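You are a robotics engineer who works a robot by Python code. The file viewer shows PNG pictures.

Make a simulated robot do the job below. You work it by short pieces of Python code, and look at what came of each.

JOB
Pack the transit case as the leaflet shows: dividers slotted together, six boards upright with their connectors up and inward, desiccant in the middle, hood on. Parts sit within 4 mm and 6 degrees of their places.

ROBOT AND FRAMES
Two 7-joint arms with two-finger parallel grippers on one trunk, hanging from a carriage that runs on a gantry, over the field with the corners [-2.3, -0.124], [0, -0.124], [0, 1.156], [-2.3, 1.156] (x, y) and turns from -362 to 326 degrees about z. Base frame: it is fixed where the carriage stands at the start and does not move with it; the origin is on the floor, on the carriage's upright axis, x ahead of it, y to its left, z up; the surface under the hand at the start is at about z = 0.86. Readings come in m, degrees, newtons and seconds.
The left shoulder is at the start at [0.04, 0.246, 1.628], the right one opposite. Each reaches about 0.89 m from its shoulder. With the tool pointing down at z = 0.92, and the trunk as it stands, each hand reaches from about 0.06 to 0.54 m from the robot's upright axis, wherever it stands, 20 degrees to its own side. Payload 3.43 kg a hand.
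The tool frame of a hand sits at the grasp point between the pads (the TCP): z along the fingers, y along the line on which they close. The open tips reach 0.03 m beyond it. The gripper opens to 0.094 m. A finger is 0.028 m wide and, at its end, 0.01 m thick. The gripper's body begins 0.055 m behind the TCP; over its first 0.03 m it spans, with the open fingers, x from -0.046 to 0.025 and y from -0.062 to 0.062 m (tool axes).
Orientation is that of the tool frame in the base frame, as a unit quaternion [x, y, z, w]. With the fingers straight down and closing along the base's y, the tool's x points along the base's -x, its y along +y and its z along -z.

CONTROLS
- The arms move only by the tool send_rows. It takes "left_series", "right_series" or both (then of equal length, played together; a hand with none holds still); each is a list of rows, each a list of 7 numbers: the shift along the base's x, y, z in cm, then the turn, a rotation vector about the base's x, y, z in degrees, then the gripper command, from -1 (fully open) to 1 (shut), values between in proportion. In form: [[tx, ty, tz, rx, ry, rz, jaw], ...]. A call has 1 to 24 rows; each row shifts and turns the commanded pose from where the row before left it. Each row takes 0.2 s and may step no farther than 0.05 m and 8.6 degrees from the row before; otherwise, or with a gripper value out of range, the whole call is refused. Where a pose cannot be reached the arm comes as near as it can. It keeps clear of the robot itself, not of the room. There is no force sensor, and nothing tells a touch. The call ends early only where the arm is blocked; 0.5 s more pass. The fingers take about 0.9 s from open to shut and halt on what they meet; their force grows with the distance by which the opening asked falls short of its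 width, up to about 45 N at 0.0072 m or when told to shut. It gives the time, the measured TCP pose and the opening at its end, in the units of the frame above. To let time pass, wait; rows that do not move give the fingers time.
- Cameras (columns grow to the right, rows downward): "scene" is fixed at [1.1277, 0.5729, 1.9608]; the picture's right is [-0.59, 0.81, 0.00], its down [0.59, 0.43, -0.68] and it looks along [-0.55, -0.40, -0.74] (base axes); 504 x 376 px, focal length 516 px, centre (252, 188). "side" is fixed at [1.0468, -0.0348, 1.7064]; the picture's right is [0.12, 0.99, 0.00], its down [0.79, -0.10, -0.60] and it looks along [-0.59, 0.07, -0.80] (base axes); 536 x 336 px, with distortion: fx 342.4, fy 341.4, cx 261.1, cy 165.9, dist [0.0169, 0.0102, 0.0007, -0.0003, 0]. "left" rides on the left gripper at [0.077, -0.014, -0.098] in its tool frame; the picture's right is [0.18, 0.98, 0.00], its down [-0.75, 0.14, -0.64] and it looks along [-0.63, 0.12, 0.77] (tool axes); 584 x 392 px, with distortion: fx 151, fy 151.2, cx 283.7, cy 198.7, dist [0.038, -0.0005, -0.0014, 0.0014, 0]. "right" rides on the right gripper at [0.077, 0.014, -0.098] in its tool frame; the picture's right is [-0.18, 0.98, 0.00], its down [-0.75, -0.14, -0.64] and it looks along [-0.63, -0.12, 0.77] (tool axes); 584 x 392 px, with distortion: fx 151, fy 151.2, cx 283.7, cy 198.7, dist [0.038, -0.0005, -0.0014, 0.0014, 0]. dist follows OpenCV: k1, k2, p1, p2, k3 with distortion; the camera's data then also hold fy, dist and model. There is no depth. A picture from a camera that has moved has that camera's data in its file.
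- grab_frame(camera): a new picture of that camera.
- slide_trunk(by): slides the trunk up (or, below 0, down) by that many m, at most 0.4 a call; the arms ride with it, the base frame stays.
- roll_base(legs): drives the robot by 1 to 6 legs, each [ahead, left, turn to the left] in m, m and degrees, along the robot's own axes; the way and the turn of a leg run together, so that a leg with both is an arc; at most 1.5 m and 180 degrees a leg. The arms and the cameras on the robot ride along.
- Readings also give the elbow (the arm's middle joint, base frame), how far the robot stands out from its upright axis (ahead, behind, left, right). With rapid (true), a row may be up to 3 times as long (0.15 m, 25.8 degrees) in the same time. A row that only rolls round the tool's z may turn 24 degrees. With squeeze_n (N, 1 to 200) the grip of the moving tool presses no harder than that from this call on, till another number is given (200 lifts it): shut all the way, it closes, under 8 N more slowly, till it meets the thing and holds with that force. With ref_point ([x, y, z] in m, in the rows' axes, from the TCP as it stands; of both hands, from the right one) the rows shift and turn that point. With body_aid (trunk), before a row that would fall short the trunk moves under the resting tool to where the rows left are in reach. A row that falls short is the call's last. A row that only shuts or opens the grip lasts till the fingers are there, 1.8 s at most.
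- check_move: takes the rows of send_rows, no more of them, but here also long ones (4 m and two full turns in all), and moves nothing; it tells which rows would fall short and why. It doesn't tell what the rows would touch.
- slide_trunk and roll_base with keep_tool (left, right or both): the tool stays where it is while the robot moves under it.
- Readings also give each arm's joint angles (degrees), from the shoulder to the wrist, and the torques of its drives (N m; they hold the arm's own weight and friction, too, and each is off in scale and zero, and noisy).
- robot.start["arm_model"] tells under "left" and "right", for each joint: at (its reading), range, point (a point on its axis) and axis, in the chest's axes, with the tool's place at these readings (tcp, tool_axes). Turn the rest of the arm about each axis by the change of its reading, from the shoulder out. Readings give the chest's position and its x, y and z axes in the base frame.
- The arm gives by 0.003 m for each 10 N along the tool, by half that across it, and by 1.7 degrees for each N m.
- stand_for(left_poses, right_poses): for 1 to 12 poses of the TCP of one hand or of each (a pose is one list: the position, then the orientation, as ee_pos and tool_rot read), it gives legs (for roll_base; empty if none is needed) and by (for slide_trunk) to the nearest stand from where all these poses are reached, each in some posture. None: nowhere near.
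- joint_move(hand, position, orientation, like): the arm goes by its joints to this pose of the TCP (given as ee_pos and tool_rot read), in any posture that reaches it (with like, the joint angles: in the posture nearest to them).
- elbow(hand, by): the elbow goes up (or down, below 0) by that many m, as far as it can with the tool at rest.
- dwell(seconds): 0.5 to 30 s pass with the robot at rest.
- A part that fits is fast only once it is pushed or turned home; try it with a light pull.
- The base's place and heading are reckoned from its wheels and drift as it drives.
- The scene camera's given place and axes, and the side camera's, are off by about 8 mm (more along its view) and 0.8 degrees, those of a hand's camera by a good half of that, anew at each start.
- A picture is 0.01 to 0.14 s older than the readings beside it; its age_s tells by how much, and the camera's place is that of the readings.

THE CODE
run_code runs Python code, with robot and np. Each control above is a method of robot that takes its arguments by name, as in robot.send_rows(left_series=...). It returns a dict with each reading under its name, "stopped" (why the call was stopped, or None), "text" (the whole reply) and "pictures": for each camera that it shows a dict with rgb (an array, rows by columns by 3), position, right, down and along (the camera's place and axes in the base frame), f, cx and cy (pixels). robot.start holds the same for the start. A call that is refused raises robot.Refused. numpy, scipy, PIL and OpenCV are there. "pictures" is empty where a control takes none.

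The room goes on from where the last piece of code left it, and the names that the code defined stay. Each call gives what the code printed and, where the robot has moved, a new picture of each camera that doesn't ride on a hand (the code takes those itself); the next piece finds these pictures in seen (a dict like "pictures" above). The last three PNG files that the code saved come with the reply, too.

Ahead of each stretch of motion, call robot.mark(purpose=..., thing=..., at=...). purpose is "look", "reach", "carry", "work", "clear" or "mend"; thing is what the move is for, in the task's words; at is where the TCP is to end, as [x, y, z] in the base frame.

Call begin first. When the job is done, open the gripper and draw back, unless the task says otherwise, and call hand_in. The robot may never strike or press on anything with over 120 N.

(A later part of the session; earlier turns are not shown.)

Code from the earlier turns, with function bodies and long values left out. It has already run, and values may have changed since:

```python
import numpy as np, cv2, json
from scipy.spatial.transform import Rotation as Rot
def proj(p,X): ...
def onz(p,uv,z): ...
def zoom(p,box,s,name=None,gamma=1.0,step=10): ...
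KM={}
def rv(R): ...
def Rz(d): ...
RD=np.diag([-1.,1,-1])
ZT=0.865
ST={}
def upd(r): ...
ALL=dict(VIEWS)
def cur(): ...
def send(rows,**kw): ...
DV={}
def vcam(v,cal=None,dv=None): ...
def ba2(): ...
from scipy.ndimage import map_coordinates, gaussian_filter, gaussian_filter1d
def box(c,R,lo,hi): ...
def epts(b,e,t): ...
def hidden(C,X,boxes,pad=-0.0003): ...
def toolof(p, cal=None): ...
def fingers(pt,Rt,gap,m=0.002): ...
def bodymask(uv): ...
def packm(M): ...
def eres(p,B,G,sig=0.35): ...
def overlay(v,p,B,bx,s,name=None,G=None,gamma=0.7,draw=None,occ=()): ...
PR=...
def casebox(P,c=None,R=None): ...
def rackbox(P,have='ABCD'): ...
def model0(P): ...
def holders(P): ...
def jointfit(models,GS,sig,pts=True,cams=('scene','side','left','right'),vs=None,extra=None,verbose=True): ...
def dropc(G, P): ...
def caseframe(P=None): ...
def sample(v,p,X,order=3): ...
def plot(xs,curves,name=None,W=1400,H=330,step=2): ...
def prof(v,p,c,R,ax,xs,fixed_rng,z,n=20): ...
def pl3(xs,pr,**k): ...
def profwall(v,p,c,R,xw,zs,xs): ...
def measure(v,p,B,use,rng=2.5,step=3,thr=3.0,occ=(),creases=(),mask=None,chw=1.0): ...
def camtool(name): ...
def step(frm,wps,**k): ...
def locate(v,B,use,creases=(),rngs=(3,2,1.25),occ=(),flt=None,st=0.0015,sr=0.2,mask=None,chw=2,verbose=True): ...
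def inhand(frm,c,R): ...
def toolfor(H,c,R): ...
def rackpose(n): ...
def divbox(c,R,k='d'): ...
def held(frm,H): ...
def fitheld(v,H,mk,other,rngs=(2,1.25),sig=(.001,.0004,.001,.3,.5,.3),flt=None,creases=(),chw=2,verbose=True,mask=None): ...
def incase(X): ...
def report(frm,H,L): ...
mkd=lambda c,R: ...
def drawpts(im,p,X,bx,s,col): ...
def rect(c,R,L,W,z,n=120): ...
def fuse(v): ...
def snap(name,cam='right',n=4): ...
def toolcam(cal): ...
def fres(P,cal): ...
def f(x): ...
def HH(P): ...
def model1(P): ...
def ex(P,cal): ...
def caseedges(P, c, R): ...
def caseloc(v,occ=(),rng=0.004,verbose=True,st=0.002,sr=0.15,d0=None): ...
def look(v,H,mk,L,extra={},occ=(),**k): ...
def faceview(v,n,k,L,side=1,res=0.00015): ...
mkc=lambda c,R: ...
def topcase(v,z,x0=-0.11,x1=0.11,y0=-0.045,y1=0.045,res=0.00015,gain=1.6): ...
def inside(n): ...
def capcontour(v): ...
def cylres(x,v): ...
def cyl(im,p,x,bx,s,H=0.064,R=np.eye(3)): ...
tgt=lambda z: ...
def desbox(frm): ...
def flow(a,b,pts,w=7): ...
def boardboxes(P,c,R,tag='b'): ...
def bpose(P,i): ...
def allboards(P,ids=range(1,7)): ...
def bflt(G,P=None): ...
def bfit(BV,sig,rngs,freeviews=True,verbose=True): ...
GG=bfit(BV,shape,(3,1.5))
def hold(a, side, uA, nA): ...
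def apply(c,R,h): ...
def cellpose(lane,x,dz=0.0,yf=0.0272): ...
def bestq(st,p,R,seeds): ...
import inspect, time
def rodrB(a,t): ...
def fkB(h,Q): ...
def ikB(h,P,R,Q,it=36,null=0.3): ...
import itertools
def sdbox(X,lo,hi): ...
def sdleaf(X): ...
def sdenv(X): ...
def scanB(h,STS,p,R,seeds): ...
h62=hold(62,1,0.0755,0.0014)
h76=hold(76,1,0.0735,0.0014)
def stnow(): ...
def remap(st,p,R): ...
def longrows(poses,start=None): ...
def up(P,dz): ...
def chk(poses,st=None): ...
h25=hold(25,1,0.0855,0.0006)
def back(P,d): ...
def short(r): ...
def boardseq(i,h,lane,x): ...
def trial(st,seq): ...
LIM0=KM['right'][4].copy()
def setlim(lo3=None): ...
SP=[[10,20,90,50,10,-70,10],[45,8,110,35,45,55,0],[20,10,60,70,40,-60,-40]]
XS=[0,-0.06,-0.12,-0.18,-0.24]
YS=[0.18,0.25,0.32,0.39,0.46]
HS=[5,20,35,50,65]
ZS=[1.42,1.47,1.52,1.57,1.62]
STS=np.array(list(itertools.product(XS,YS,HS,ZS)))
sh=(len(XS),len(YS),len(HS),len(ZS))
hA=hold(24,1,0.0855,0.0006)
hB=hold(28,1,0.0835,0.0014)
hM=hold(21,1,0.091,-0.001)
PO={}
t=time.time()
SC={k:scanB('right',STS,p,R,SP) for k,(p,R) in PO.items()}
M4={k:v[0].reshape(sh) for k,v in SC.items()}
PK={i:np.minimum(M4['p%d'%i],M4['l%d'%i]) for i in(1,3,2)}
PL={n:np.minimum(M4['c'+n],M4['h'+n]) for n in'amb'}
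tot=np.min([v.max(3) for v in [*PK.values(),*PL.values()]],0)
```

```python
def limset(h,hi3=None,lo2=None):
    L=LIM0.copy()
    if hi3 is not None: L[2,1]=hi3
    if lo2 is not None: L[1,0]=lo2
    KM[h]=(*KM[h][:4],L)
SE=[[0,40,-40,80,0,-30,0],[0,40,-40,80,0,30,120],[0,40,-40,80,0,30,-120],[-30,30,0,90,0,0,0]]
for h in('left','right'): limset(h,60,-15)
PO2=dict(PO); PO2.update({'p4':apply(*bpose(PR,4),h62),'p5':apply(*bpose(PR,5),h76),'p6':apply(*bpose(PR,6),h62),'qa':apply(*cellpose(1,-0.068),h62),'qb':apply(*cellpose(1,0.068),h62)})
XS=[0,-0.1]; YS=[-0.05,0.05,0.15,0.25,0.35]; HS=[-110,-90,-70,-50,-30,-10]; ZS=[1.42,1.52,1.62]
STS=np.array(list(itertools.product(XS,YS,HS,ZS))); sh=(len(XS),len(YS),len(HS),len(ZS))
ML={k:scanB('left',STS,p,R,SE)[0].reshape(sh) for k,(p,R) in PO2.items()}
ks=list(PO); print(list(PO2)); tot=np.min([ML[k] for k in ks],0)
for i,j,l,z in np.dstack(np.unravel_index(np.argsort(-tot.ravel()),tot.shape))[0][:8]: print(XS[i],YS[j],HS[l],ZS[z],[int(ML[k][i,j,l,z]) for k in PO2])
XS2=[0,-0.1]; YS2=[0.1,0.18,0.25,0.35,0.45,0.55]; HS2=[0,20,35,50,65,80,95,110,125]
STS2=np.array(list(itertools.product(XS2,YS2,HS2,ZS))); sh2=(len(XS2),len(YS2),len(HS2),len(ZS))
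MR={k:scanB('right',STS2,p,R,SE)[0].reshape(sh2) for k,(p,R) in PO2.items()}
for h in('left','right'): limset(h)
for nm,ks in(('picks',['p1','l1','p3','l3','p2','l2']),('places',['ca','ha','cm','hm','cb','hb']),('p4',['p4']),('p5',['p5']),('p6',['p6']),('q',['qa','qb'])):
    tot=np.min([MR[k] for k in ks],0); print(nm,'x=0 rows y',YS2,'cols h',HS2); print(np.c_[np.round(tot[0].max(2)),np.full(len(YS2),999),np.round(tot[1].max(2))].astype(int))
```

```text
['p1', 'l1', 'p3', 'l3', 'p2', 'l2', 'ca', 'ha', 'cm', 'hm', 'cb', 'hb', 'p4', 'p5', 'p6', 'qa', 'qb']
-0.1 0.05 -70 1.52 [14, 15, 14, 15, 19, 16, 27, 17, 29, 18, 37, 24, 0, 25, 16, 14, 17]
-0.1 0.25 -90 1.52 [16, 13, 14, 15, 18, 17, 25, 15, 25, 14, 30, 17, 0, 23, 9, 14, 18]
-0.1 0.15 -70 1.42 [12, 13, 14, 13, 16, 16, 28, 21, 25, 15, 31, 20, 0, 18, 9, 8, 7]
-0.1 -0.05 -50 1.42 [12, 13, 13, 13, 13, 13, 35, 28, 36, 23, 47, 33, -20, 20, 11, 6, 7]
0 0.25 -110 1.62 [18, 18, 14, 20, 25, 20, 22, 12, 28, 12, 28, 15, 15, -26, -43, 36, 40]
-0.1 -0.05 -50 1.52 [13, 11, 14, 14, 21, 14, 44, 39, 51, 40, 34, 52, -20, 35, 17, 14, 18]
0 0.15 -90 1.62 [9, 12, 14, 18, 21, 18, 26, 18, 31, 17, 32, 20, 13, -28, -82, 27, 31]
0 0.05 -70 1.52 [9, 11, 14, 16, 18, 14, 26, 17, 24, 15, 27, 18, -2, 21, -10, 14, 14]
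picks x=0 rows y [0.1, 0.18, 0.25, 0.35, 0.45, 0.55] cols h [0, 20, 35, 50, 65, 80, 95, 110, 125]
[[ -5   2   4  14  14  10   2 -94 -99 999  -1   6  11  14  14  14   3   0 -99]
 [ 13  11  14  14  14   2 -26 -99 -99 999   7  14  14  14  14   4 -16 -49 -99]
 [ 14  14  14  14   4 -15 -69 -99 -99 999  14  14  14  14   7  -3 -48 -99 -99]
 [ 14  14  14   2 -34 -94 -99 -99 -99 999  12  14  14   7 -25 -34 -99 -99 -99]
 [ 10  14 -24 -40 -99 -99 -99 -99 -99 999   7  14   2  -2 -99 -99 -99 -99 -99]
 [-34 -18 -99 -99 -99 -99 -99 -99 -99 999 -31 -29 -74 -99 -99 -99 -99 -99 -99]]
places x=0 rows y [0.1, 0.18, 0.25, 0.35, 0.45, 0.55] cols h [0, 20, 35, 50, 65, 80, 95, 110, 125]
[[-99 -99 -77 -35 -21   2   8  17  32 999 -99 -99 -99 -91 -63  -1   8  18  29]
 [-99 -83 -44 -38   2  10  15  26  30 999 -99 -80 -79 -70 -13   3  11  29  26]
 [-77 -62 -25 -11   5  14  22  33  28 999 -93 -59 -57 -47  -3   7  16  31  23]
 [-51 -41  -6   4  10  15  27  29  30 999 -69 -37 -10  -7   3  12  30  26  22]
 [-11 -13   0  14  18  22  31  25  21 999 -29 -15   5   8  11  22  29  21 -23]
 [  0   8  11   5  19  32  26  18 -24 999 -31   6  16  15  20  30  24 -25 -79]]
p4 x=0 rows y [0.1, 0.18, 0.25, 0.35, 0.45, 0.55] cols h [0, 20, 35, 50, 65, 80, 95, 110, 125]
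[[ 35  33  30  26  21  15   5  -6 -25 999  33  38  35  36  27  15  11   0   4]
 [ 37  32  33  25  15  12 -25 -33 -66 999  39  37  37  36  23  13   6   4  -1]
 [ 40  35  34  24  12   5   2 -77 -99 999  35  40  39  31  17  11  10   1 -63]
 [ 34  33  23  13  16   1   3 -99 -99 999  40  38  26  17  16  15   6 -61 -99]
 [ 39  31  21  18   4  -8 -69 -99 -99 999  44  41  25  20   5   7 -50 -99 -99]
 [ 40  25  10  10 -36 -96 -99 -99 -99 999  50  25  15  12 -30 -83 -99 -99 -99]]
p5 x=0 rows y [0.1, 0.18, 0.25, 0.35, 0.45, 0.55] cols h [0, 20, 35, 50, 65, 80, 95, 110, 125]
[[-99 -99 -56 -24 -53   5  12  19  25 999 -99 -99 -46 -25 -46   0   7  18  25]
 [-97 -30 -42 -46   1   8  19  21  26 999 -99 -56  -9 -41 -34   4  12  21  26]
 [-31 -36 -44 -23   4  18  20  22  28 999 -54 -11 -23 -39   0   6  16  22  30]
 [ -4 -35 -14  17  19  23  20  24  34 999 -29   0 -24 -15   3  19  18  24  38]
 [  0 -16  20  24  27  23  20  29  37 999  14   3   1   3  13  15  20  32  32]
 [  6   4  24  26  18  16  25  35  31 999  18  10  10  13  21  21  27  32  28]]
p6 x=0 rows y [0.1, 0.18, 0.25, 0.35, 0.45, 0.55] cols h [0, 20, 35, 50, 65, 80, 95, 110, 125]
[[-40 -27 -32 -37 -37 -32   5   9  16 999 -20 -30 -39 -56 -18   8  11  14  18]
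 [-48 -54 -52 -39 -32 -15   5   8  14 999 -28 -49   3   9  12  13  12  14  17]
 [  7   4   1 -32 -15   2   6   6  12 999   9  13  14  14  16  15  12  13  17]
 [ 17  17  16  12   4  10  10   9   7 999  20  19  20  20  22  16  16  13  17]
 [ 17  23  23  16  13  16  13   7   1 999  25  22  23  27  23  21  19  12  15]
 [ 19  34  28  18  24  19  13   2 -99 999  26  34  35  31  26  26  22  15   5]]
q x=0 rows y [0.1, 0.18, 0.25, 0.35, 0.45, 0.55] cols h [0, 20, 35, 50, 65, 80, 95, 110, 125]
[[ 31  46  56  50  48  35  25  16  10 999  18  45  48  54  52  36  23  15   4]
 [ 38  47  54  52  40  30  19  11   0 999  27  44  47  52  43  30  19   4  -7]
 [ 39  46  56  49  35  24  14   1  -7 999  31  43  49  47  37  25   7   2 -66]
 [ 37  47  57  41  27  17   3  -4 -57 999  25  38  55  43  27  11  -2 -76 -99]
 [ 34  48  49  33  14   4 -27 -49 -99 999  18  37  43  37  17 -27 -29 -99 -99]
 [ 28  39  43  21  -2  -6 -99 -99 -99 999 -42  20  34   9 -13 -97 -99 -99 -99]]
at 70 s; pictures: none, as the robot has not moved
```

```python
ZS2=[1.46,1.5,1.52,1.54,1.58,1.62]
limset('right',60,-15)
for hd,ks in((35,['p1','l1','p3','l3','p2','l2']),(95,['ca','ha','cm','hm','cb','hb']),(110,['ca','ha','cm','hm','cb','hb'])):
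    S=[(0,0.25,hd,z) for z in ZS2]
    for k in ks:
        s,q=scanB('right',S,*PO[k],SE); print(hd,'%-3s'%k,np.round(s).astype(int),np.round(q[3]).astype(int))
limset('right')
def rotabout(P,deg,b=(-0.001,0.2483)):
    o=np.array([*b,0]); Rb=Rz(deg); return Rb@(P[0]-o)+o,Rb@P[1]
for z in(1.52,1.57,1.62):
  for hB_ in(95,110):
    A=(-0.001,0.2483,35,z); B=(-0.001,0.2483,hB_,z); out=[]
    for i,h,x in((1,hA,0.068),(3,hB,-0.068),(2,hM,0)):
        s=boardseq(i,h,-1,x)
        pre=[up(cur(),0.08),remap(A,np.array([0.28,-0.05,1.03]),Rz(-5)@RD)]
        out.append(short(chk(pre+[remap(A,*P) for P in s[:3]]+[remap(B,*P) for P in s[3:]]))[:60])
    print(z,hB_,out)
print(onz(vcam('s50'),[(490,40),(430,22)],0.86))
```

```text
35 p1  [25 28 29 31 33 34] [ -34   59  -94   68   53   10 -138]
35 l1  [18 22 24 26 29 31] [ -37   69  -95   84   58    8 -143]
35 p3  [14 14 14 14 14 14] [ -25   73  -78   80   28   18 -149]
35 l3  [23 23 23 24 25 28] [ -21   85  -88   95   34   14 -148]
35 p2  [19 22 24 25 29 33] [ -17   66  -95   96   38  -11 -147]
35 l2  [14 17 18 20 23 26] [ -22   76  -93  110   41  -13 -152]
95 ca  [20 21 22 23 26 28] [ -3  60 -88  84 -61  -8 -66]
95 ha  [19 19 20 20 22 24] [-10  70 -80 101 -64 -12 -62]
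95 cm  [16 20 21 23 26 28] [   7   58 -105   71  -61    7  -73]
95 hm  [15 15 16 17 21 24] [ -3  70 -88  89 -67  -2 -71]
95 cb  [19 23 26 28 30 22] [   7   59 -108   63  -56   12  -81]
95 hb  [21 19 19 19 25 28] [-10  73 -81  80 -65   0 -83]
110 ca  [37 38 38 37 37 38] [-22  56 -79  82 -47  -3 -65]
110 ha  [29 36 37 38 38 37] [-28  67 -76  99 -45  -8 -62]
110 cm  [34 33 33 34 37 34] [-17  54 -88  67 -50  11 -72]
110 hm  [34 35 35 34 33 35] [-27  66 -77  86 -50   3 -70]
110 cb  [34 38 39 40 40 20] [-18  55 -92  58 -44  18 -78]
110 hb  [33 32 33 35 39 41] [-31  67 -76  77 -46   9 -78]
1.52 95 ['row 2, 3, 4, 5, 6, 7, 8 (row 2: the arm would meet the robot', 'row 2, 3, 4, 5, 6, 7, 8 (row 2: the arm would meet the robot', 'row 2, 3, 4, 5, 6, 7, 8 (row 2: the arm would meet the robot']
1.52 110 ['row 2, 3, 4, 5, 6, 7, 8 (row 2: the arm would meet the robot', 'row 2, 3, 4, 5, 6, 7, 8 (row 2: the arm would meet the robot', 'row 2, 3, 4, 5, 6, 7, 8 (row 2: the arm would meet the robot']
1.57 95 ['row 2, 3, 4, 5, 6, 7, 8 (row 2: the arm would meet the robot', 'row 2, 3, 4, 5, 6, 7, 8 (row 2: the arm would meet the robot', 'row 2, 3, 4, 5, 6, 7, 8 (row 2: the arm would meet the robot']
1.57 110 ['row 2, 3, 4, 5, 6, 7, 8 (row 2: the arm would meet the robot', 'row 2, 3, 4, 5, 6, 7, 8 (row 2: the arm would meet the robot', 'row 2, 3, 4, 5, 6, 7, 8 (row 2: the arm would meet the robot']
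1.62 95 ['row 2, 3, 4, 5, 6, 7, 8 (row 2: the arm would meet the robot', "row 2, 3, 5, 6, 7, 8 (row 2: the arm would meet the robot's ", 'row 2, 3, 4, 5, 6, 7, 8 (row 2: the arm would meet the robot']
1.62 110 ['row 2, 3, 4, 5, 6, 7, 8 (row 2: the arm would meet the robot', "row 2, 3, 5, 6, 7 (row 2: the arm would meet the robot's bod", 'row 2, 3, 4, 5, 6, 7, 8 (row 2: the arm would meet the robot']
[[-0.838   0.2866  0.86  ]
 [-0.8283  0.0454  0.86  ]]
at 70 s; pictures: scene, side
```

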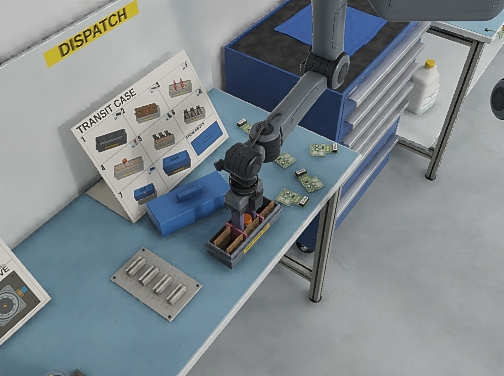

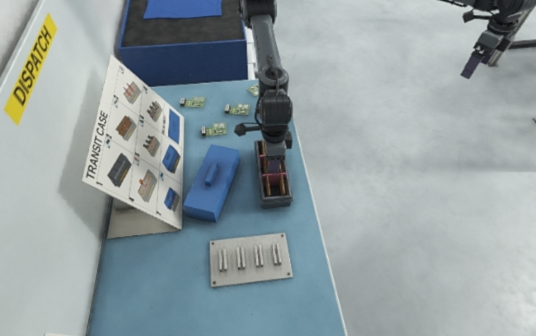

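```python
def handpts(gap=0.04):
    P=[]
    for s in(-1,1):
        for x in(-0.014,0.014):
            for z in(0.03,0.0,-0.03):
                P+=[(x,s*gap/2,z,0),(x,s*(gap/2+(0.01 if z>0 else 0.015)),z,0)]
    for x in(-0.046,-0.01,0.025):
        for y in(-0.062,0,0.062):
            for z in(-0.055,-0.085): P.append((x,y,z,0))
    P+=[(0.085,0.012,-0.108,0.024),(0.055,0.006,-0.12,0.015),(0,0,-0.115,0.05),(0,0,-0.145,0.045),(0,0,-0.19,0.06)]
    return np.array(P)
HOODP=[np.array([0.483,-0.106,ZT]),Rz(-21)]; ONT={1,2,3,4,5,6}
def sdthings(X,case=True):
    c,R=caseframe(); d={'env':sdenv(X)}
    if case: d['case']=sdbox((X-c)@R,(-0.11,-0.044,0),(0.11,0.044,0.088))
    Y=(X-HOODP[0])@HOODP[1]; d['hood']=np.minimum(sdbox(Y,(-0.11,-0.046,0),(0.11,0.046,0.058)),sdbox(Y,(-0.035,-0.009,0),(0.035,0.009,0.08)))
    for i in ONT:
        c,R=bpose(PR,i); Y=(X-c)@R; d['b%d'%i]=np.minimum(sdbox(Y,(-0.0262,0,-0.003),(0.0262,0.0843,0.004)),sdbox(Y,(-0.0233,0.0694,0),(0.0069,0.0808,0.0105)))
    return d
def worldfk(st,Q,h='right'):
    p,R,PP,AA=fkB(h,np.atleast_2d(np.array(Q,float))); Rb=Rz(st[2]); o=np.array([st[0],st[1],st[3]]); return p@Rb.T+o,Rb@R,PP@Rb.T+o
def clearq(st,Q,H=None,gap=0.04,case=True):
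    p,R,PP=worldfk(st,Q); hp=handpts(gap)
    if H is not None:
        bp=np.array([(w,u,n) for w in(-0.0262,0.0262) for u in(0,0.047) for n in(-0.002,0.004)]); hp=np.r_[hp,np.c_[H[0]+bp@H[1].T,np.zeros(8)]]
    X=p[:,None]+np.einsum('nij,kj->nki',R,hp[:,:3]); rr=hp[:,3]
    arm=np.concatenate([PP[:,i:i+1]+(PP[:,j:j+1]-PP[:,i:i+1])*np.linspace(0,1,5)[None,:,None] for i,j in((1,3),(3,4),(4,5))],1)
    X=np.concatenate([X,arm],1); rr=np.r_[rr,np.full(10,0.055),np.full(5,0.05)]
    return {k:(v-rr).min(1) for k,v in sdthings(X,case).items()},p
def showpath(st,q0,q1,n=11,**k):
    Q=np.linspace(q0,q1,n); d,p=clearq(st,Q,**k); print('tcp',np.round(p,3).tolist())
    for k,v in d.items():
        if v.min()<0.06: print(k,np.round(v*1000).astype(int))
def solveq(st,P,seed,hi3=60):
    limset('right',hi3,-15); s,q=scanB('right',[st],*P,[seed]); limset('right'); return q[0],s[0]
A=(-0.001,0.2483,34.96,1.589)
hA=hold(24,1,0.0855,0.0006); pk=apply(*bpose(PR,1),hA)
for d in(0.05,0.08):
    pre=up(pk,d); q1,s=solveq(A,pre,[-35,62,-94,75,55,10,-140]); print(d,np.round(q1),s); showpath(A,ST['right_joint angles'],q1)
for i,a in((1,24),(1,30),(3,24),(3,28),(2,21)):
    h=hold(a,1,0.085,0.001); q,s=solveq(A,apply(*bpose(PR,i),h),[-25,65,-85,75,40,10,-145]); d,p=clearq(A,q); print(i,a,np.round(q),{k:int(v[0]*1000) for k,v in d.items() if v[0]<0.06})
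    X=p[0]+handpts()[-5:,:3]@apply(*bpose(PR,i),h)[1].T; print('   wrist spheres',np.round((sdenv(X)-handpts()[-5:,3])*1000))
```

```text
0.05 [ -32.   59.  -96.   68.   54.    9. -137.] 29.867641607786254
tcp [[0.474, 0.066, 1.016], [0.502, 0.099, 1.003], [0.508, 0.129, 0.984], [0.492, 0.149, 0.957], [0.459, 0.154, 0.928], [0.411, 0.14, 0.898], [0.354, 0.104, 0.875], [0.291, 0.048, 0.863], [0.228, -0.027, 0.869], [0.17, -0.116, 0.896], [0.12, -0.213, 0.949]]
env [121 104  81  54  24  -3 -24 -36 -32  -4  24]
case [ 36  18   1   6   6  -9  -4  38 110 203 303]
b1 [364 361 351 342 322 283 211 132  70  23  41]
b2 [265 295 285 253 207 146  85  25   4  24 148]
b3 [225 257 268 253 215 159  94  27  -2  26 112]
b4 [229 243 221 184 138  99  46   6  45 145 261]
b5 [163 176 172 132  86  45  10   0  71 181 289]
0.08 [ -33.   64.  -98.   75.   56.    8. -140.] 27.72126117982033
tcp [[0.474, 0.066, 1.016], [0.506, 0.098, 1.009], [0.515, 0.128, 0.994], [0.502, 0.151, 0.973], [0.469, 0.158, 0.945], [0.42, 0.146, 0.918], [0.361, 0.111, 0.895], [0.296, 0.054, 0.884], [0.23, -0.023, 0.891], [0.17, -0.114, 0.921], [0.12, -0.213, 0.979]]
env [121 109  91  68  42  16  -4 -15  -9  21  26]
case [ 36  23  12   7  10  -4 -15  30 105 202 303]
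b1 [364 361 352 344 328 292 223 146  82  33  70]
b2 [265 301 293 265 221 162 103  42  11  35 162]
b3 [225 262 278 265 225 171 105  44  15  41 130]
b4 [229 250 231 198 155 115  63  26  39 147 269]
b5 [163 183 183 147 104  63  25  -3  65 182 297]
1 24 [ -33.   50.  -90.   53.   50.   14. -134.] {'env': 1, 'b1': 0}
   wrist spheres [88. 82. 35. 43. 32.]
1 30 [ -37.   44.  -80.   42.   52.   28. -133.] {'env': 1, 'b1': 0}
   wrist spheres [78. 75. 36. 44. 31.]
3 24 [ -10.   66.  -96.   71.   29.   14. -144.] {'env': 1, 'hood': 58, 'b3': 0}
   wrist spheres [135. 115.  25.  33.  23.]
3 28 [ -12.   64.  -95.   66.   33.   19. -142.] {'env': 1, 'b3': 0}
   wrist spheres [126. 105.  15.  21.   8.]
2 21 [ -15.   59.  -95.   86.   35.   -9. -143.] {'env': 1, 'b2': 0, 'b3': 32}
   wrist spheres [142. 151.  92. 119. 112.]
at 70 s; pictures: none, as the robot has not moved
```

```python
from scipy.optimize import minimize
q0=np.array(ST['right_joint angles'],float); pre=up(pk,0.06); q1,s=solveq(A,pre,[-35,62,-94,75,55,10,-140])
def viacost(qv,q0,q1,st,H=None,zmin=None):
    Q=np.r_[np.linspace(q0,qv,9),np.linspace(qv,q1,9)[1:]]; d,p=clearq(st,Q,H); dm=np.min(list(d.values()),0)
    L=np.linalg.norm(np.diff(p,axis=0),axis=1).sum(); jl=np.abs(qv-q0).max()+np.abs(q1-qv).max()
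    dip=max(0,min(p[0,2],p[8,2])-p[:9,2].min()-0.02)+max(0,min(p[-1,2],p[8,2])-p[8:,2].min()-0.02)
    mg=np.minimum(qv-LIM0[:,0],LIM0[:,1]-qv)
    return L+jl/400+np.linalg.norm(qv-(q0+q1)/2)/800+5*np.maximum(0.05-dm[1:-1],0).sum()+10*dip+np.maximum(18-mg,0).sum()/50
r=minimize(viacost,(q0+q1)/2+[0,10,0,20,0,0,0],args=(q0,q1,A),method='Powell',options={'maxfev':2500,'xtol':0.5}); qv=r.x; print(np.round(qv),r.fun)
showpath(A,q0,qv,7); showpath(A,qv,q1,7)
p,R,PP=worldfk(A,qv); print(p,R[0],PP[0,3])
# self-motion at the raised pose
P=(worldfk(A,q0)[0][0],worldfk(A,q0)[1][0]); 
for hi in(30,15,0,-15,-30,-45,-60):
    limset('right',hi); s,q=scanB('right',[A],*P,[q0]); limset('right'); print(hi,np.round(q[0]),np.round(s),worldfk(A,q[0])[2][0,3])
```

```text
[-48.  44. -43. 120.  66. -33. -90.] 1.123449043597555
tcp [[0.474, 0.066, 1.016], [0.505, 0.063, 1.033], [0.509, 0.073, 1.044], [0.487, 0.087, 1.047], [0.44, 0.093, 1.045], [0.375, 0.083, 1.046], [0.302, 0.053, 1.057]]
case [36 46 53 53 51 51 90]
tcp [[0.302, 0.053, 1.057], [0.265, 0.04, 1.021], [0.226, 0.015, 0.992], [0.189, -0.024, 0.969], [0.157, -0.076, 0.956], [0.133, -0.14, 0.952], [0.12, -0.213, 0.959]]
env [133 114  87  67  56  50  26]
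b1 [255 200 147 111  69  49  51]
b2 [171 123  87  58  50  83 152]
[[0.3024 0.0533 1.0566]] [[ 0.5248 -0.5531  0.647 ]
 [-0.7546 -0.654   0.0529]
 [ 0.3939 -0.516  -0.7606]] [ 0.1544 -0.2124  1.3993]
30 [ -10.   -7.   26.  100.   44.  -87. -125.] [4.] [0.1318 0.0749 1.2514]
15 [  -9.   -7.   15.   99.   57.  -87. -136.] [-88.] [0.1353 0.0831 1.2512]
0 [0. 0. 0. 0. 0. 0. 0.] [-99.] [0.1984 0.0874 1.2503]
-15 [0. 0. 0. 0. 0. 0. 0.] [-99.] [0.1984 0.0874 1.2503]
-30 [0. 0. 0. 0. 0. 0. 0.] [-99.] [0.1984 0.0874 1.2503]
-45 [0. 0. 0. 0. 0. 0. 0.] [-99.] [0.1984 0.0874 1.2503]
-60 [0. 0. 0. 0. 0. 0. 0.] [-99.] [0.1984 0.0874 1.2503]
at 70 s; pictures: none, as the robot has not moved
```

```python
p,R=cur()
robot.mark(purpose='clear',thing='desiccant',at=(p+[0,0,0.07]).tolist())
r=upd(robot.slide_trunk(by=0.07)); print(r['stopped'],cur()[0],ST['chest position'],ST['right_joint angles'])
pr=snap('r40'); zoom(pr,(120,0,480,300),3.5,'a.png')
caseloc('r40',occ=list(inside(4).values()))
```

```text
None [0.4742 0.0655 1.0152] [-0.001, 0.2483, 1.5875] [-12.5, -8.6, 32.8, 102.5, 8.2, -87.1, -95.6]
r40 dv [ 2.3  0.3 -1. ] [ 0.08 -0.06  0.19] sd [0.6 0.5 0.3] tool [0.4761 0.067  1.014 ] [-0.27 -0.26 88.76] res {0: -0.2, 1: -0.0, 4: 0.3, 7: -0.1, 8: -0.2, 10: -0.0}
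at 72 s; pictures: scene, side, a.png
```

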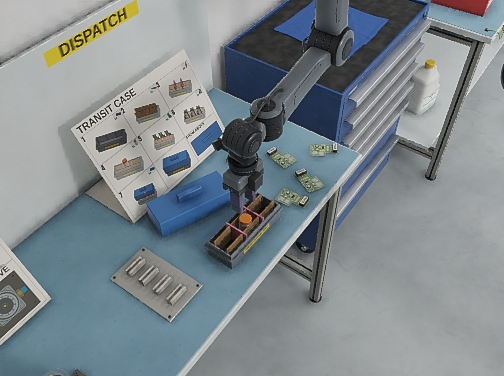

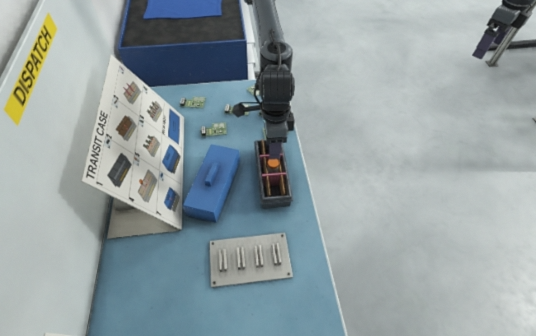

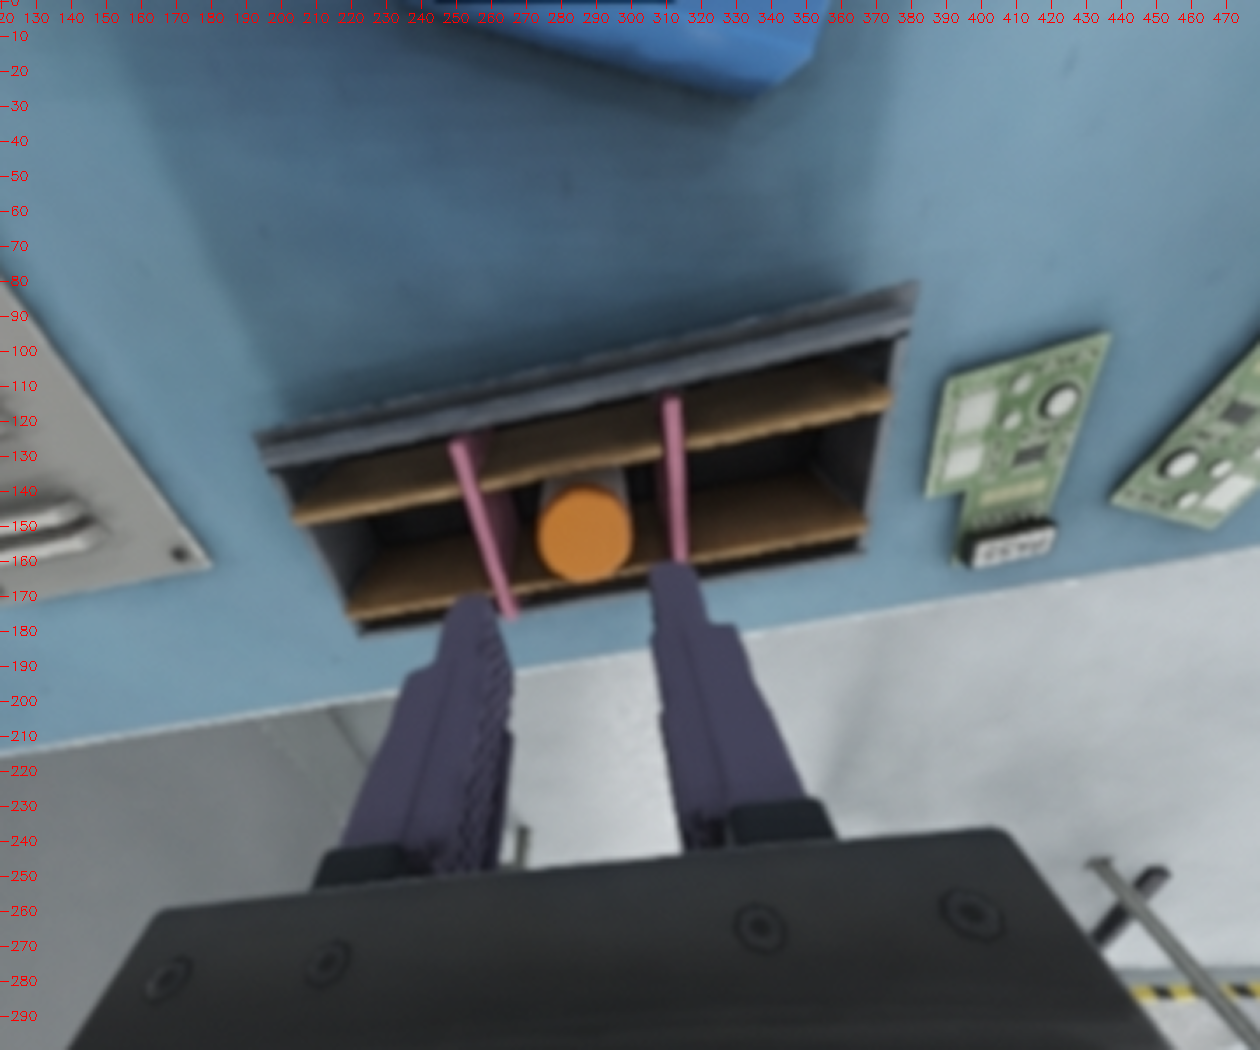

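```python
A=stnow(); print(A)
h1=hold(22,1,0.085,0.001); pk=apply(*bpose(PR,1),h1)
pre=(pk[0]+[0.003,0.008,0.05],pk[1]); q1,s=solveq(A,pre,[-35,62,-94,75,55,10,-140]); print(np.round(q1),s)
q0=np.array(ST['right_joint angles'],float); qv=np.array([-46.,48,-48,120,62,-33,-95])
showpath(A,q0,qv,7); showpath(A,qv,q1,7)
def quat(R): return Rot.from_matrix(R).as_quat().tolist()
def jmove(P,q):
    r=upd(robot.joint_move(hand='right',position=[float(x) for x in P[0]],orientation=quat(P[1]),like=[float(x) for x in q])); p,R=cur()
    print(r['stopped'],'t',r['t'],'err',np.round((p-P[0])*1000,1),np.round(np.degrees(rv(R@P[1].T)),2),'q',ST['right_joint angles'],'chest',ST['chest position'],'tq',ST['right_joint torques']); return r
```

```text
(-0.001, 0.2483, np.float64(34.95822569010815), 1.5875)
[ -30.   62.  -98.   73.   52.    5. -139.] 32.016130111195665
tcp [[0.474, 0.066, 1.014], [0.509, 0.067, 1.035], [0.515, 0.083, 1.047], [0.49, 0.102, 1.048], [0.437, 0.111, 1.042], [0.365, 0.1, 1.039], [0.284, 0.065, 1.047]]
case [34 47 55 54 48 45 93]
tcp [[0.284, 0.065, 1.047], [0.249, 0.047, 1.013], [0.214, 0.017, 0.986], [0.181, -0.023, 0.964], [0.154, -0.074, 0.95], [0.134, -0.135, 0.945], [0.123, -0.203, 0.949]]
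env [129 107  82  63  51  47  23]
b1 [247 193 144 111  65  42  41]
b2 [156 111  79  52  47  75 140]
at 72 s; pictures: none, as the robot has not moved
```

```python
p,R,_=worldfk(A,qv); PV=(p[0],R[0])
robot.mark(purpose='reach',thing='board 1',at=pk[0].tolist())
r=jmove(PV,qv); snap('r41')
qa=np.array(ST['right_joint angles'],float)
d,_=clearq(stnow(),np.linspace(qa,q1,15)); dm=min(v.min() for v in d.values()); print('clear',dm)
if not r['stopped'] and np.abs(qa-qv).max()<15 and dm>0.018:
    r=jmove(pre,q1); pr=snap('r42'); zoom(pr,(150,20,420,260),4.5,'a.png')
zoom(ALL['r41'],(0,0,584,392),2,'b.png')
```

```text
None t 74.6 err [-0.4  0.9 -0.7] [ 0.09 -0.22 -0.25] q [-46.5, 47.2, -47.4, 119.7, 61.9, -32.5, -95.5] chest [-0.0011, 0.2483, 1.5879] tq [-5.69, 5.48, 0.09, 6.17, 0.8, 0.44, 0.06]
clear 0.0227626098150443
None t 76.7 err [-0.8  0.7 -0.3] [ 0.03 -0.01 -0.12] q [-31.2, 61.4, -95.7, 73.1, 51.3, 5.9, -139.9] chest [-0.001, 0.2484, 1.5878] tq [-9.28, 13.28, -4.95, 1.35, 0.6, 0.24, 0.12]
at 77 s; pictures: scene, side, a.png, b.png
```

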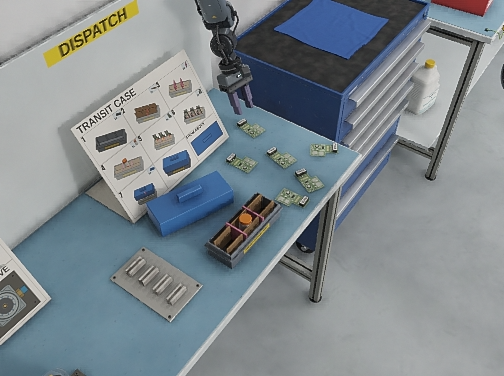

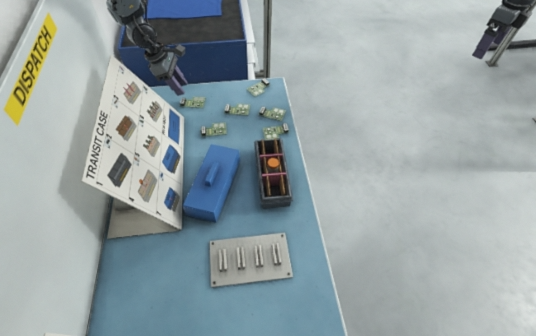

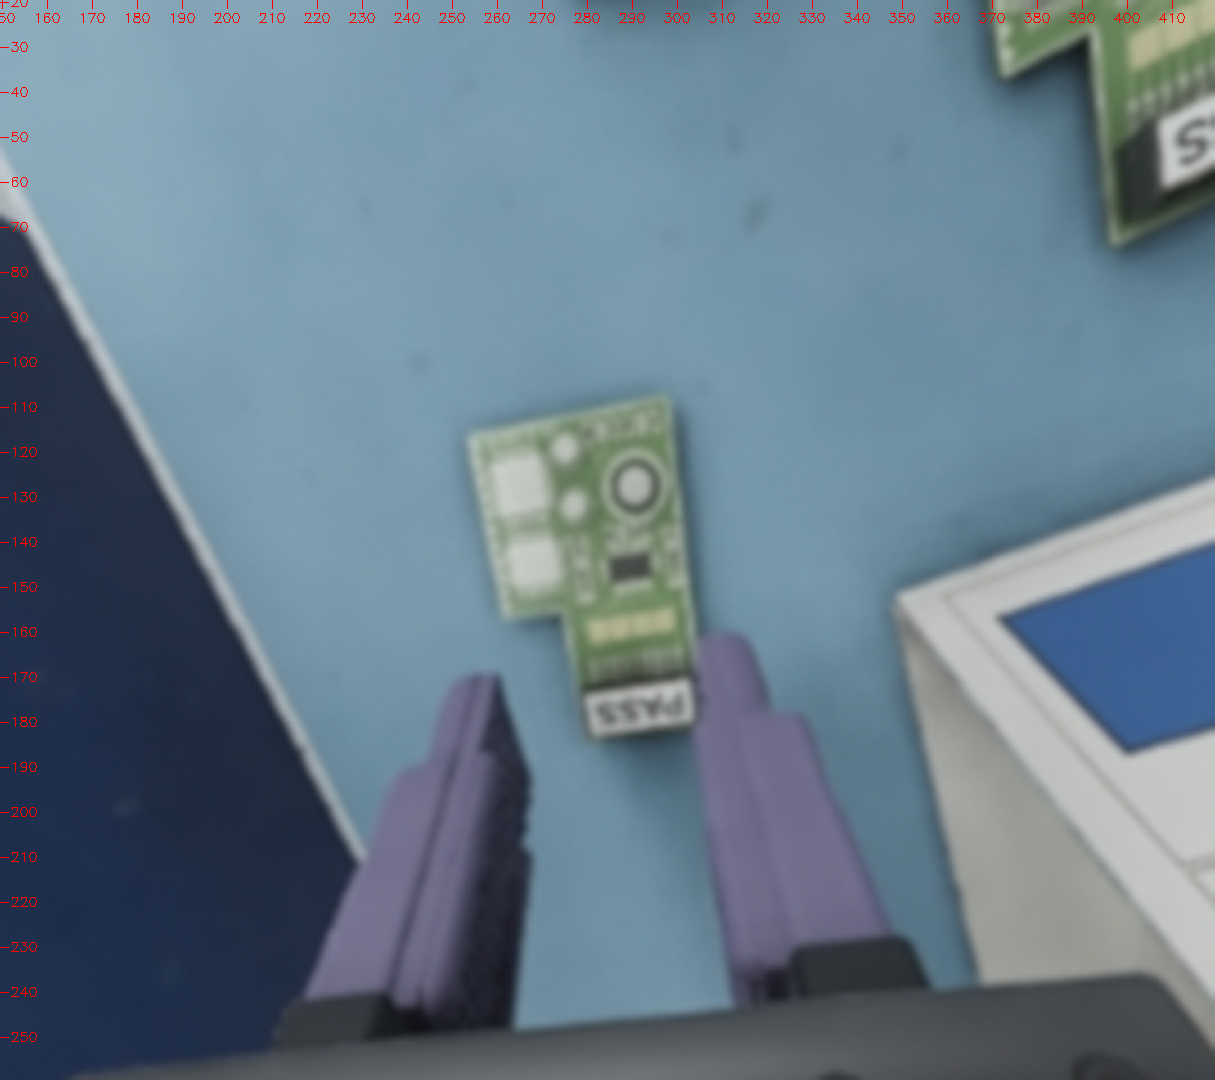

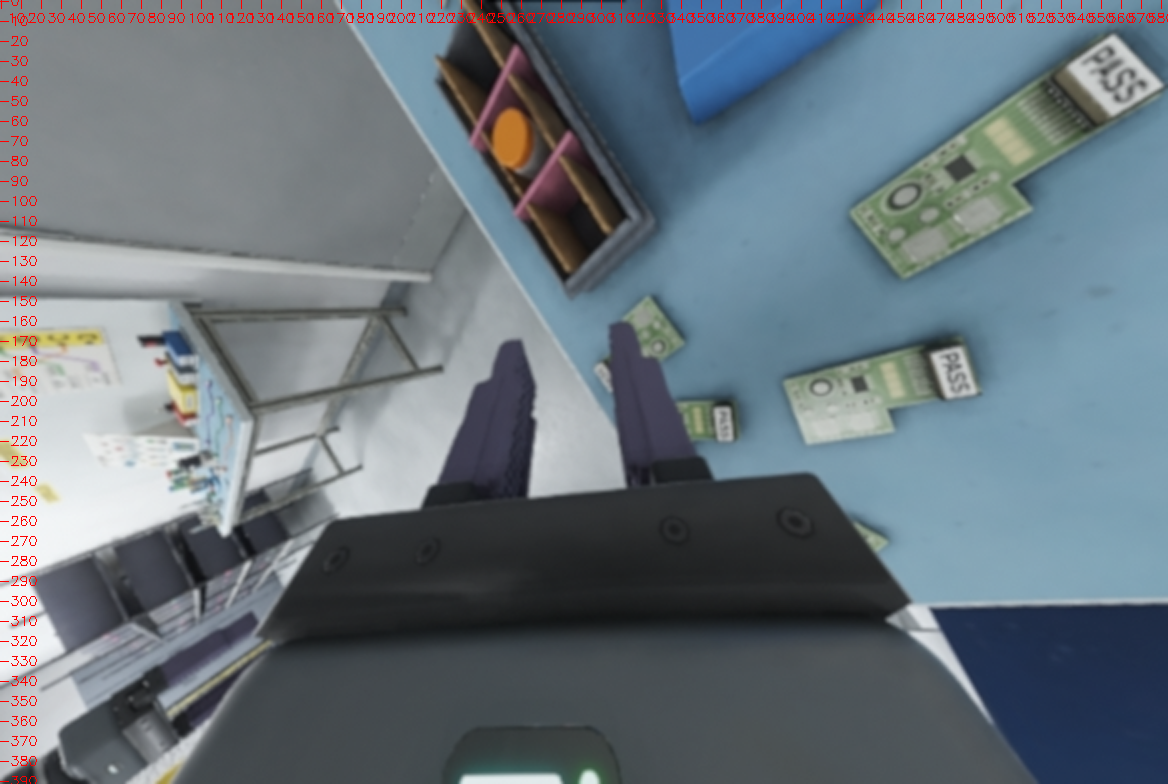

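```python
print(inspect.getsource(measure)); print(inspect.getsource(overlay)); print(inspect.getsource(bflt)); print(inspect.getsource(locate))
snap('s51','scene'); snap('d51','side')
PRsave=dict(PR)
sig={f'b{i}{k}':(0.004 if k!='a' else 0.05) for i in range(1,7) for k in 'xya'}
GG=bfit({'r41':[2,3],'r42':[1],'s51':[1,2,3,4,5,6],'d51':[1,2,3,4,5,6]},sig,(3,2,1.25))
overlay('r42',vcam('r42'),allboards(PR,[1]),(235,95,335,200),10,'a.png',GG['r42'])
overlay('r41',vcam('r41'),allboards(PR,[2,3]),(380,10,584,230),5,'b.png',GG['r41'])
```

```text
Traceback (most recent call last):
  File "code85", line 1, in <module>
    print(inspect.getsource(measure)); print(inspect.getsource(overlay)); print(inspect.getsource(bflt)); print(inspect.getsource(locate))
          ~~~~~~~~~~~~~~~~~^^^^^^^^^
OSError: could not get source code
at 77 s; pictures: none, as the robot has not moved
```

```python
snap('s51','scene'); snap('d51','side')
PRsave=dict(PR)
sig={f'b{i}{k}':(0.004 if k!='a' else 0.05) for i in range(1,7) for k in 'xya'}
GG=bfit({'r41':[2,3],'r42':[1],'s51':[1,2,3,4,5,6],'d51':[1,2,3,4,5,6]},sig,(3,2,1.25))
overlay('r42',vcam('r42'),allboards(PR,[1]),(235,95,335,200),10,'a.png',GG['r42'])
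overlay('r41',vcam('r41'),allboards(PR,[2,3]),(380,10,584,230),5,'b.png',GG['r41'])
```

```text
b1x 0.1259(0.4), b1y -0.1266(0.4), b1a 171.7828(5.7), b2x 0.1851(0.4), b2y 0.0264(0.3), b2a 166.4854(5.1), b3x 0.2597(0.3), b3y -0.0582(0.3), b3a 181.0049(3.0), b4x 0.2293(0.6), b4y 0.1395(0.4), b4a 155.1641(13.2), b5x 0.3012(0.6), b5y 0.0621(0.3), b5a 2.6071(13.2), b6x 0.0953(0.6), b6y 0.0390(0.6), b6a 30.5311(17.1)
r41 [-1.   1.1  3.3] [0.   0.13 0.09]
r42 [-0.6 -0.5  1.2] [-0.02  0.03 -0.02]
at 77 s; pictures: a.png, b.png
```

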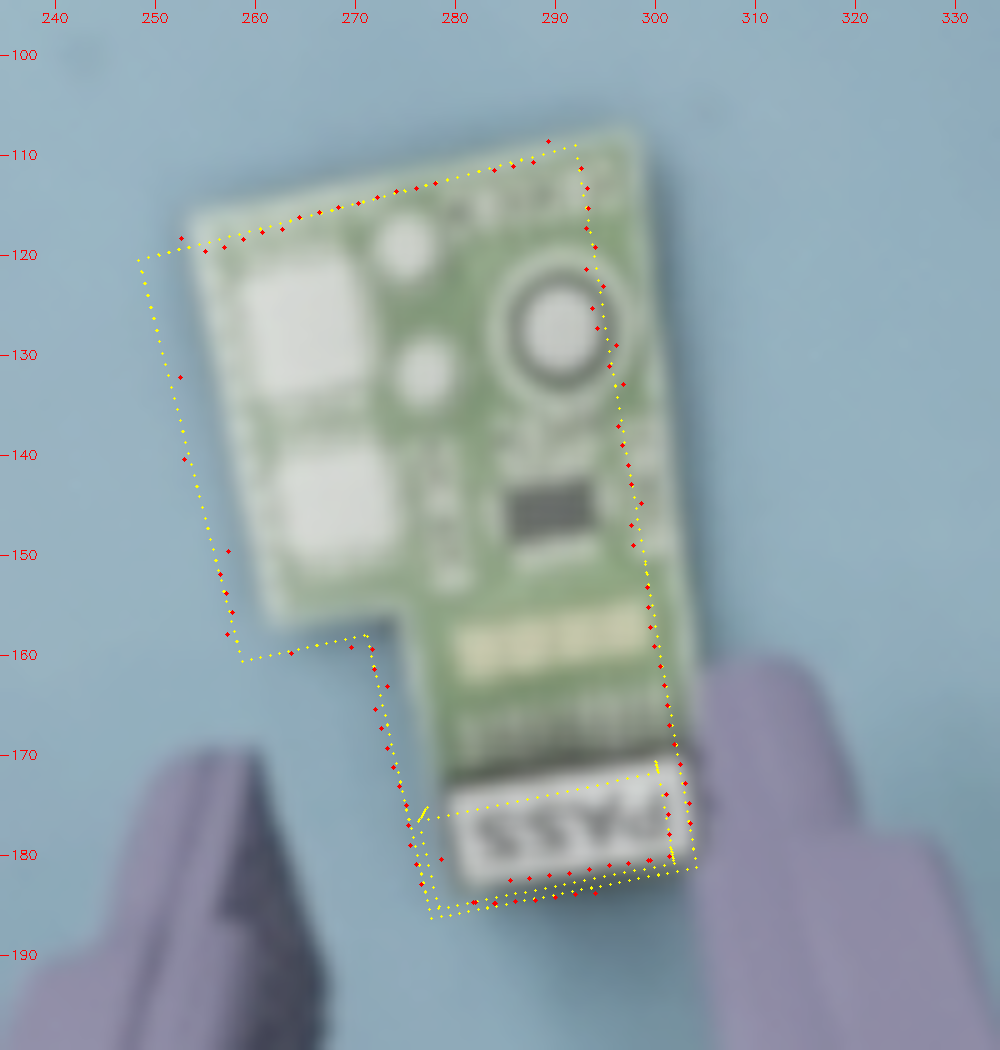

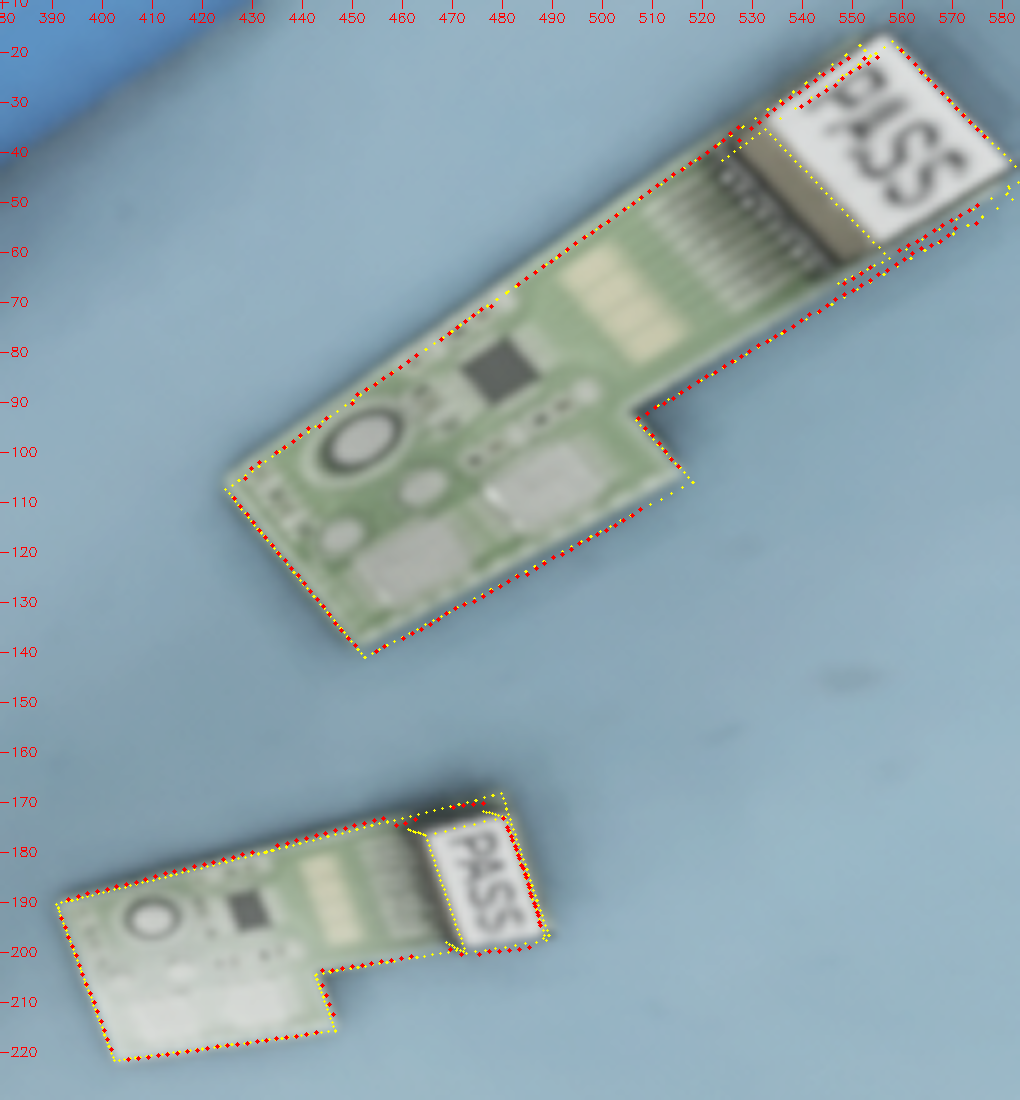

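```python
PR.update(PRsave); DV['r41']=np.zeros(6); DV['r42']=np.zeros(6)
def outline(step=0.002):
    W,L1,L,w1=PR['bW'],PR['bL1'],PR['bL'],PR['bw1']; P=[(-W,0.066),(-W,0),(W,0),(W,L1),(w1,L1),(w1,0.066)]; X=[];N=[];I=[]
    for k in range(5):
        a,b=np.array(P[k]),np.array(P[k+1]); l=np.linalg.norm(b-a); t=(b-a)/l
        for s in np.arange(0.003,l-0.0025,step): X.append([*(a+t*s),0]); N.append([t[1],-t[0],0]); I.append(k)
    return np.array(X),np.array(N),np.array(I)
OX,ON,OI=outline()
def chan(v):
    im=ALL[v]['rgb'].astype(float); return im[...,0]-im[...,2]+0.5*(im[...,1]-im[...,2])
def samp(im,uv): return map_coordinates(im,[uv[...,1],uv[...,0]],order=1,mode='nearest')
def vis(v,p,X):
    uv=proj(p,X); ok=(uv[:,0]>3)&(uv[:,1]>3)&(uv[:,0]<ALL[v]['rgb'].shape[1]-4)
    if v[0]=='r': ok&=~bodymask(uv)&~hidden(p['position'],X,fingers(*toolof(p),ALL[v]['gap']),0.0005)
    return ok
def coarse(v,i,rg=0.009,ra=9):
    p=vcam(v); im=chan(v); c,R=bpose(PR,i); best=(-1e9,); g=np.arange(-rg,rg+1e-6,0.001); D_=np.stack(np.meshgrid(g,g,[0],indexing='ij'),-1).reshape(-1,3); m=c+R@[0,0.035,0]
    ok=vis(v,p,c+OX@R.T)
    for a in np.arange(-ra,ra+.1,1.0):
        Ra=Rz(a)@R; X=m+(OX[ok]-[0,0.035,0])@Ra.T; N=ON[ok]@Ra.T*0.0016
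        s=(samp(im,proj(p,X[None]+D_[:,None]-N))-samp(im,proj(p,X[None]+D_[:,None]+N))).mean(1); k=s.argmax()
        if s[k]>best[0]: best=(s[k],m+D_[k]-Ra@[0,0.035,0],a)
    PR['b%dx'%i],PR['b%dy'%i]=best[1][:2]; PR['b%da'%i]+=np.radians(best[2]); print('coarse',v,i,np.round(best[0]),np.round((best[1]-c)*1000,1),best[2])
coarse('r42',1); coarse('r41',2); coarse('r41',3)
sig={f'b{i}{k}':(0.004 if k!='a' else 0.05) for i in (1,2,3) for k in 'xya'}
GG=bfit({'r41':[2,3],'r42':[1]},sig,(1.25,1.0))
overlay('r42',vcam('r42'),allboards(PR,[1]),(235,95,335,200),10,'a.png',GG['r42'])
overlay('r41',vcam('r41'),allboards(PR,[2,3]),(380,10,584,230),5,'b.png',GG['r41'])
```

```text
coarse r42 1 45.0 [7. 2. 0.] 0.0
coarse r41 2 35.0 [ 5.6 -1.1  0. ] -1.0
coarse r41 3 52.0 [ 3. -1.  0.] 0.0
b1x 0.1335(0.9), b1y -0.1253(0.9), b1a 169.4936(4.6), b2x 0.1877(0.9), b2y 0.0246(0.9), b2a 167.0870(4.5), b3x 0.2642(0.9), b3y -0.0589(0.9), b3a 180.0467(2.9)
r41 [0.  0.  0.6] [-0.06 -0.01 -0.  ]
r42 [-0.  -0.   0.5] [-0.01 -0.01  0.  ]
at 77 s; pictures: a.png, b.png
```

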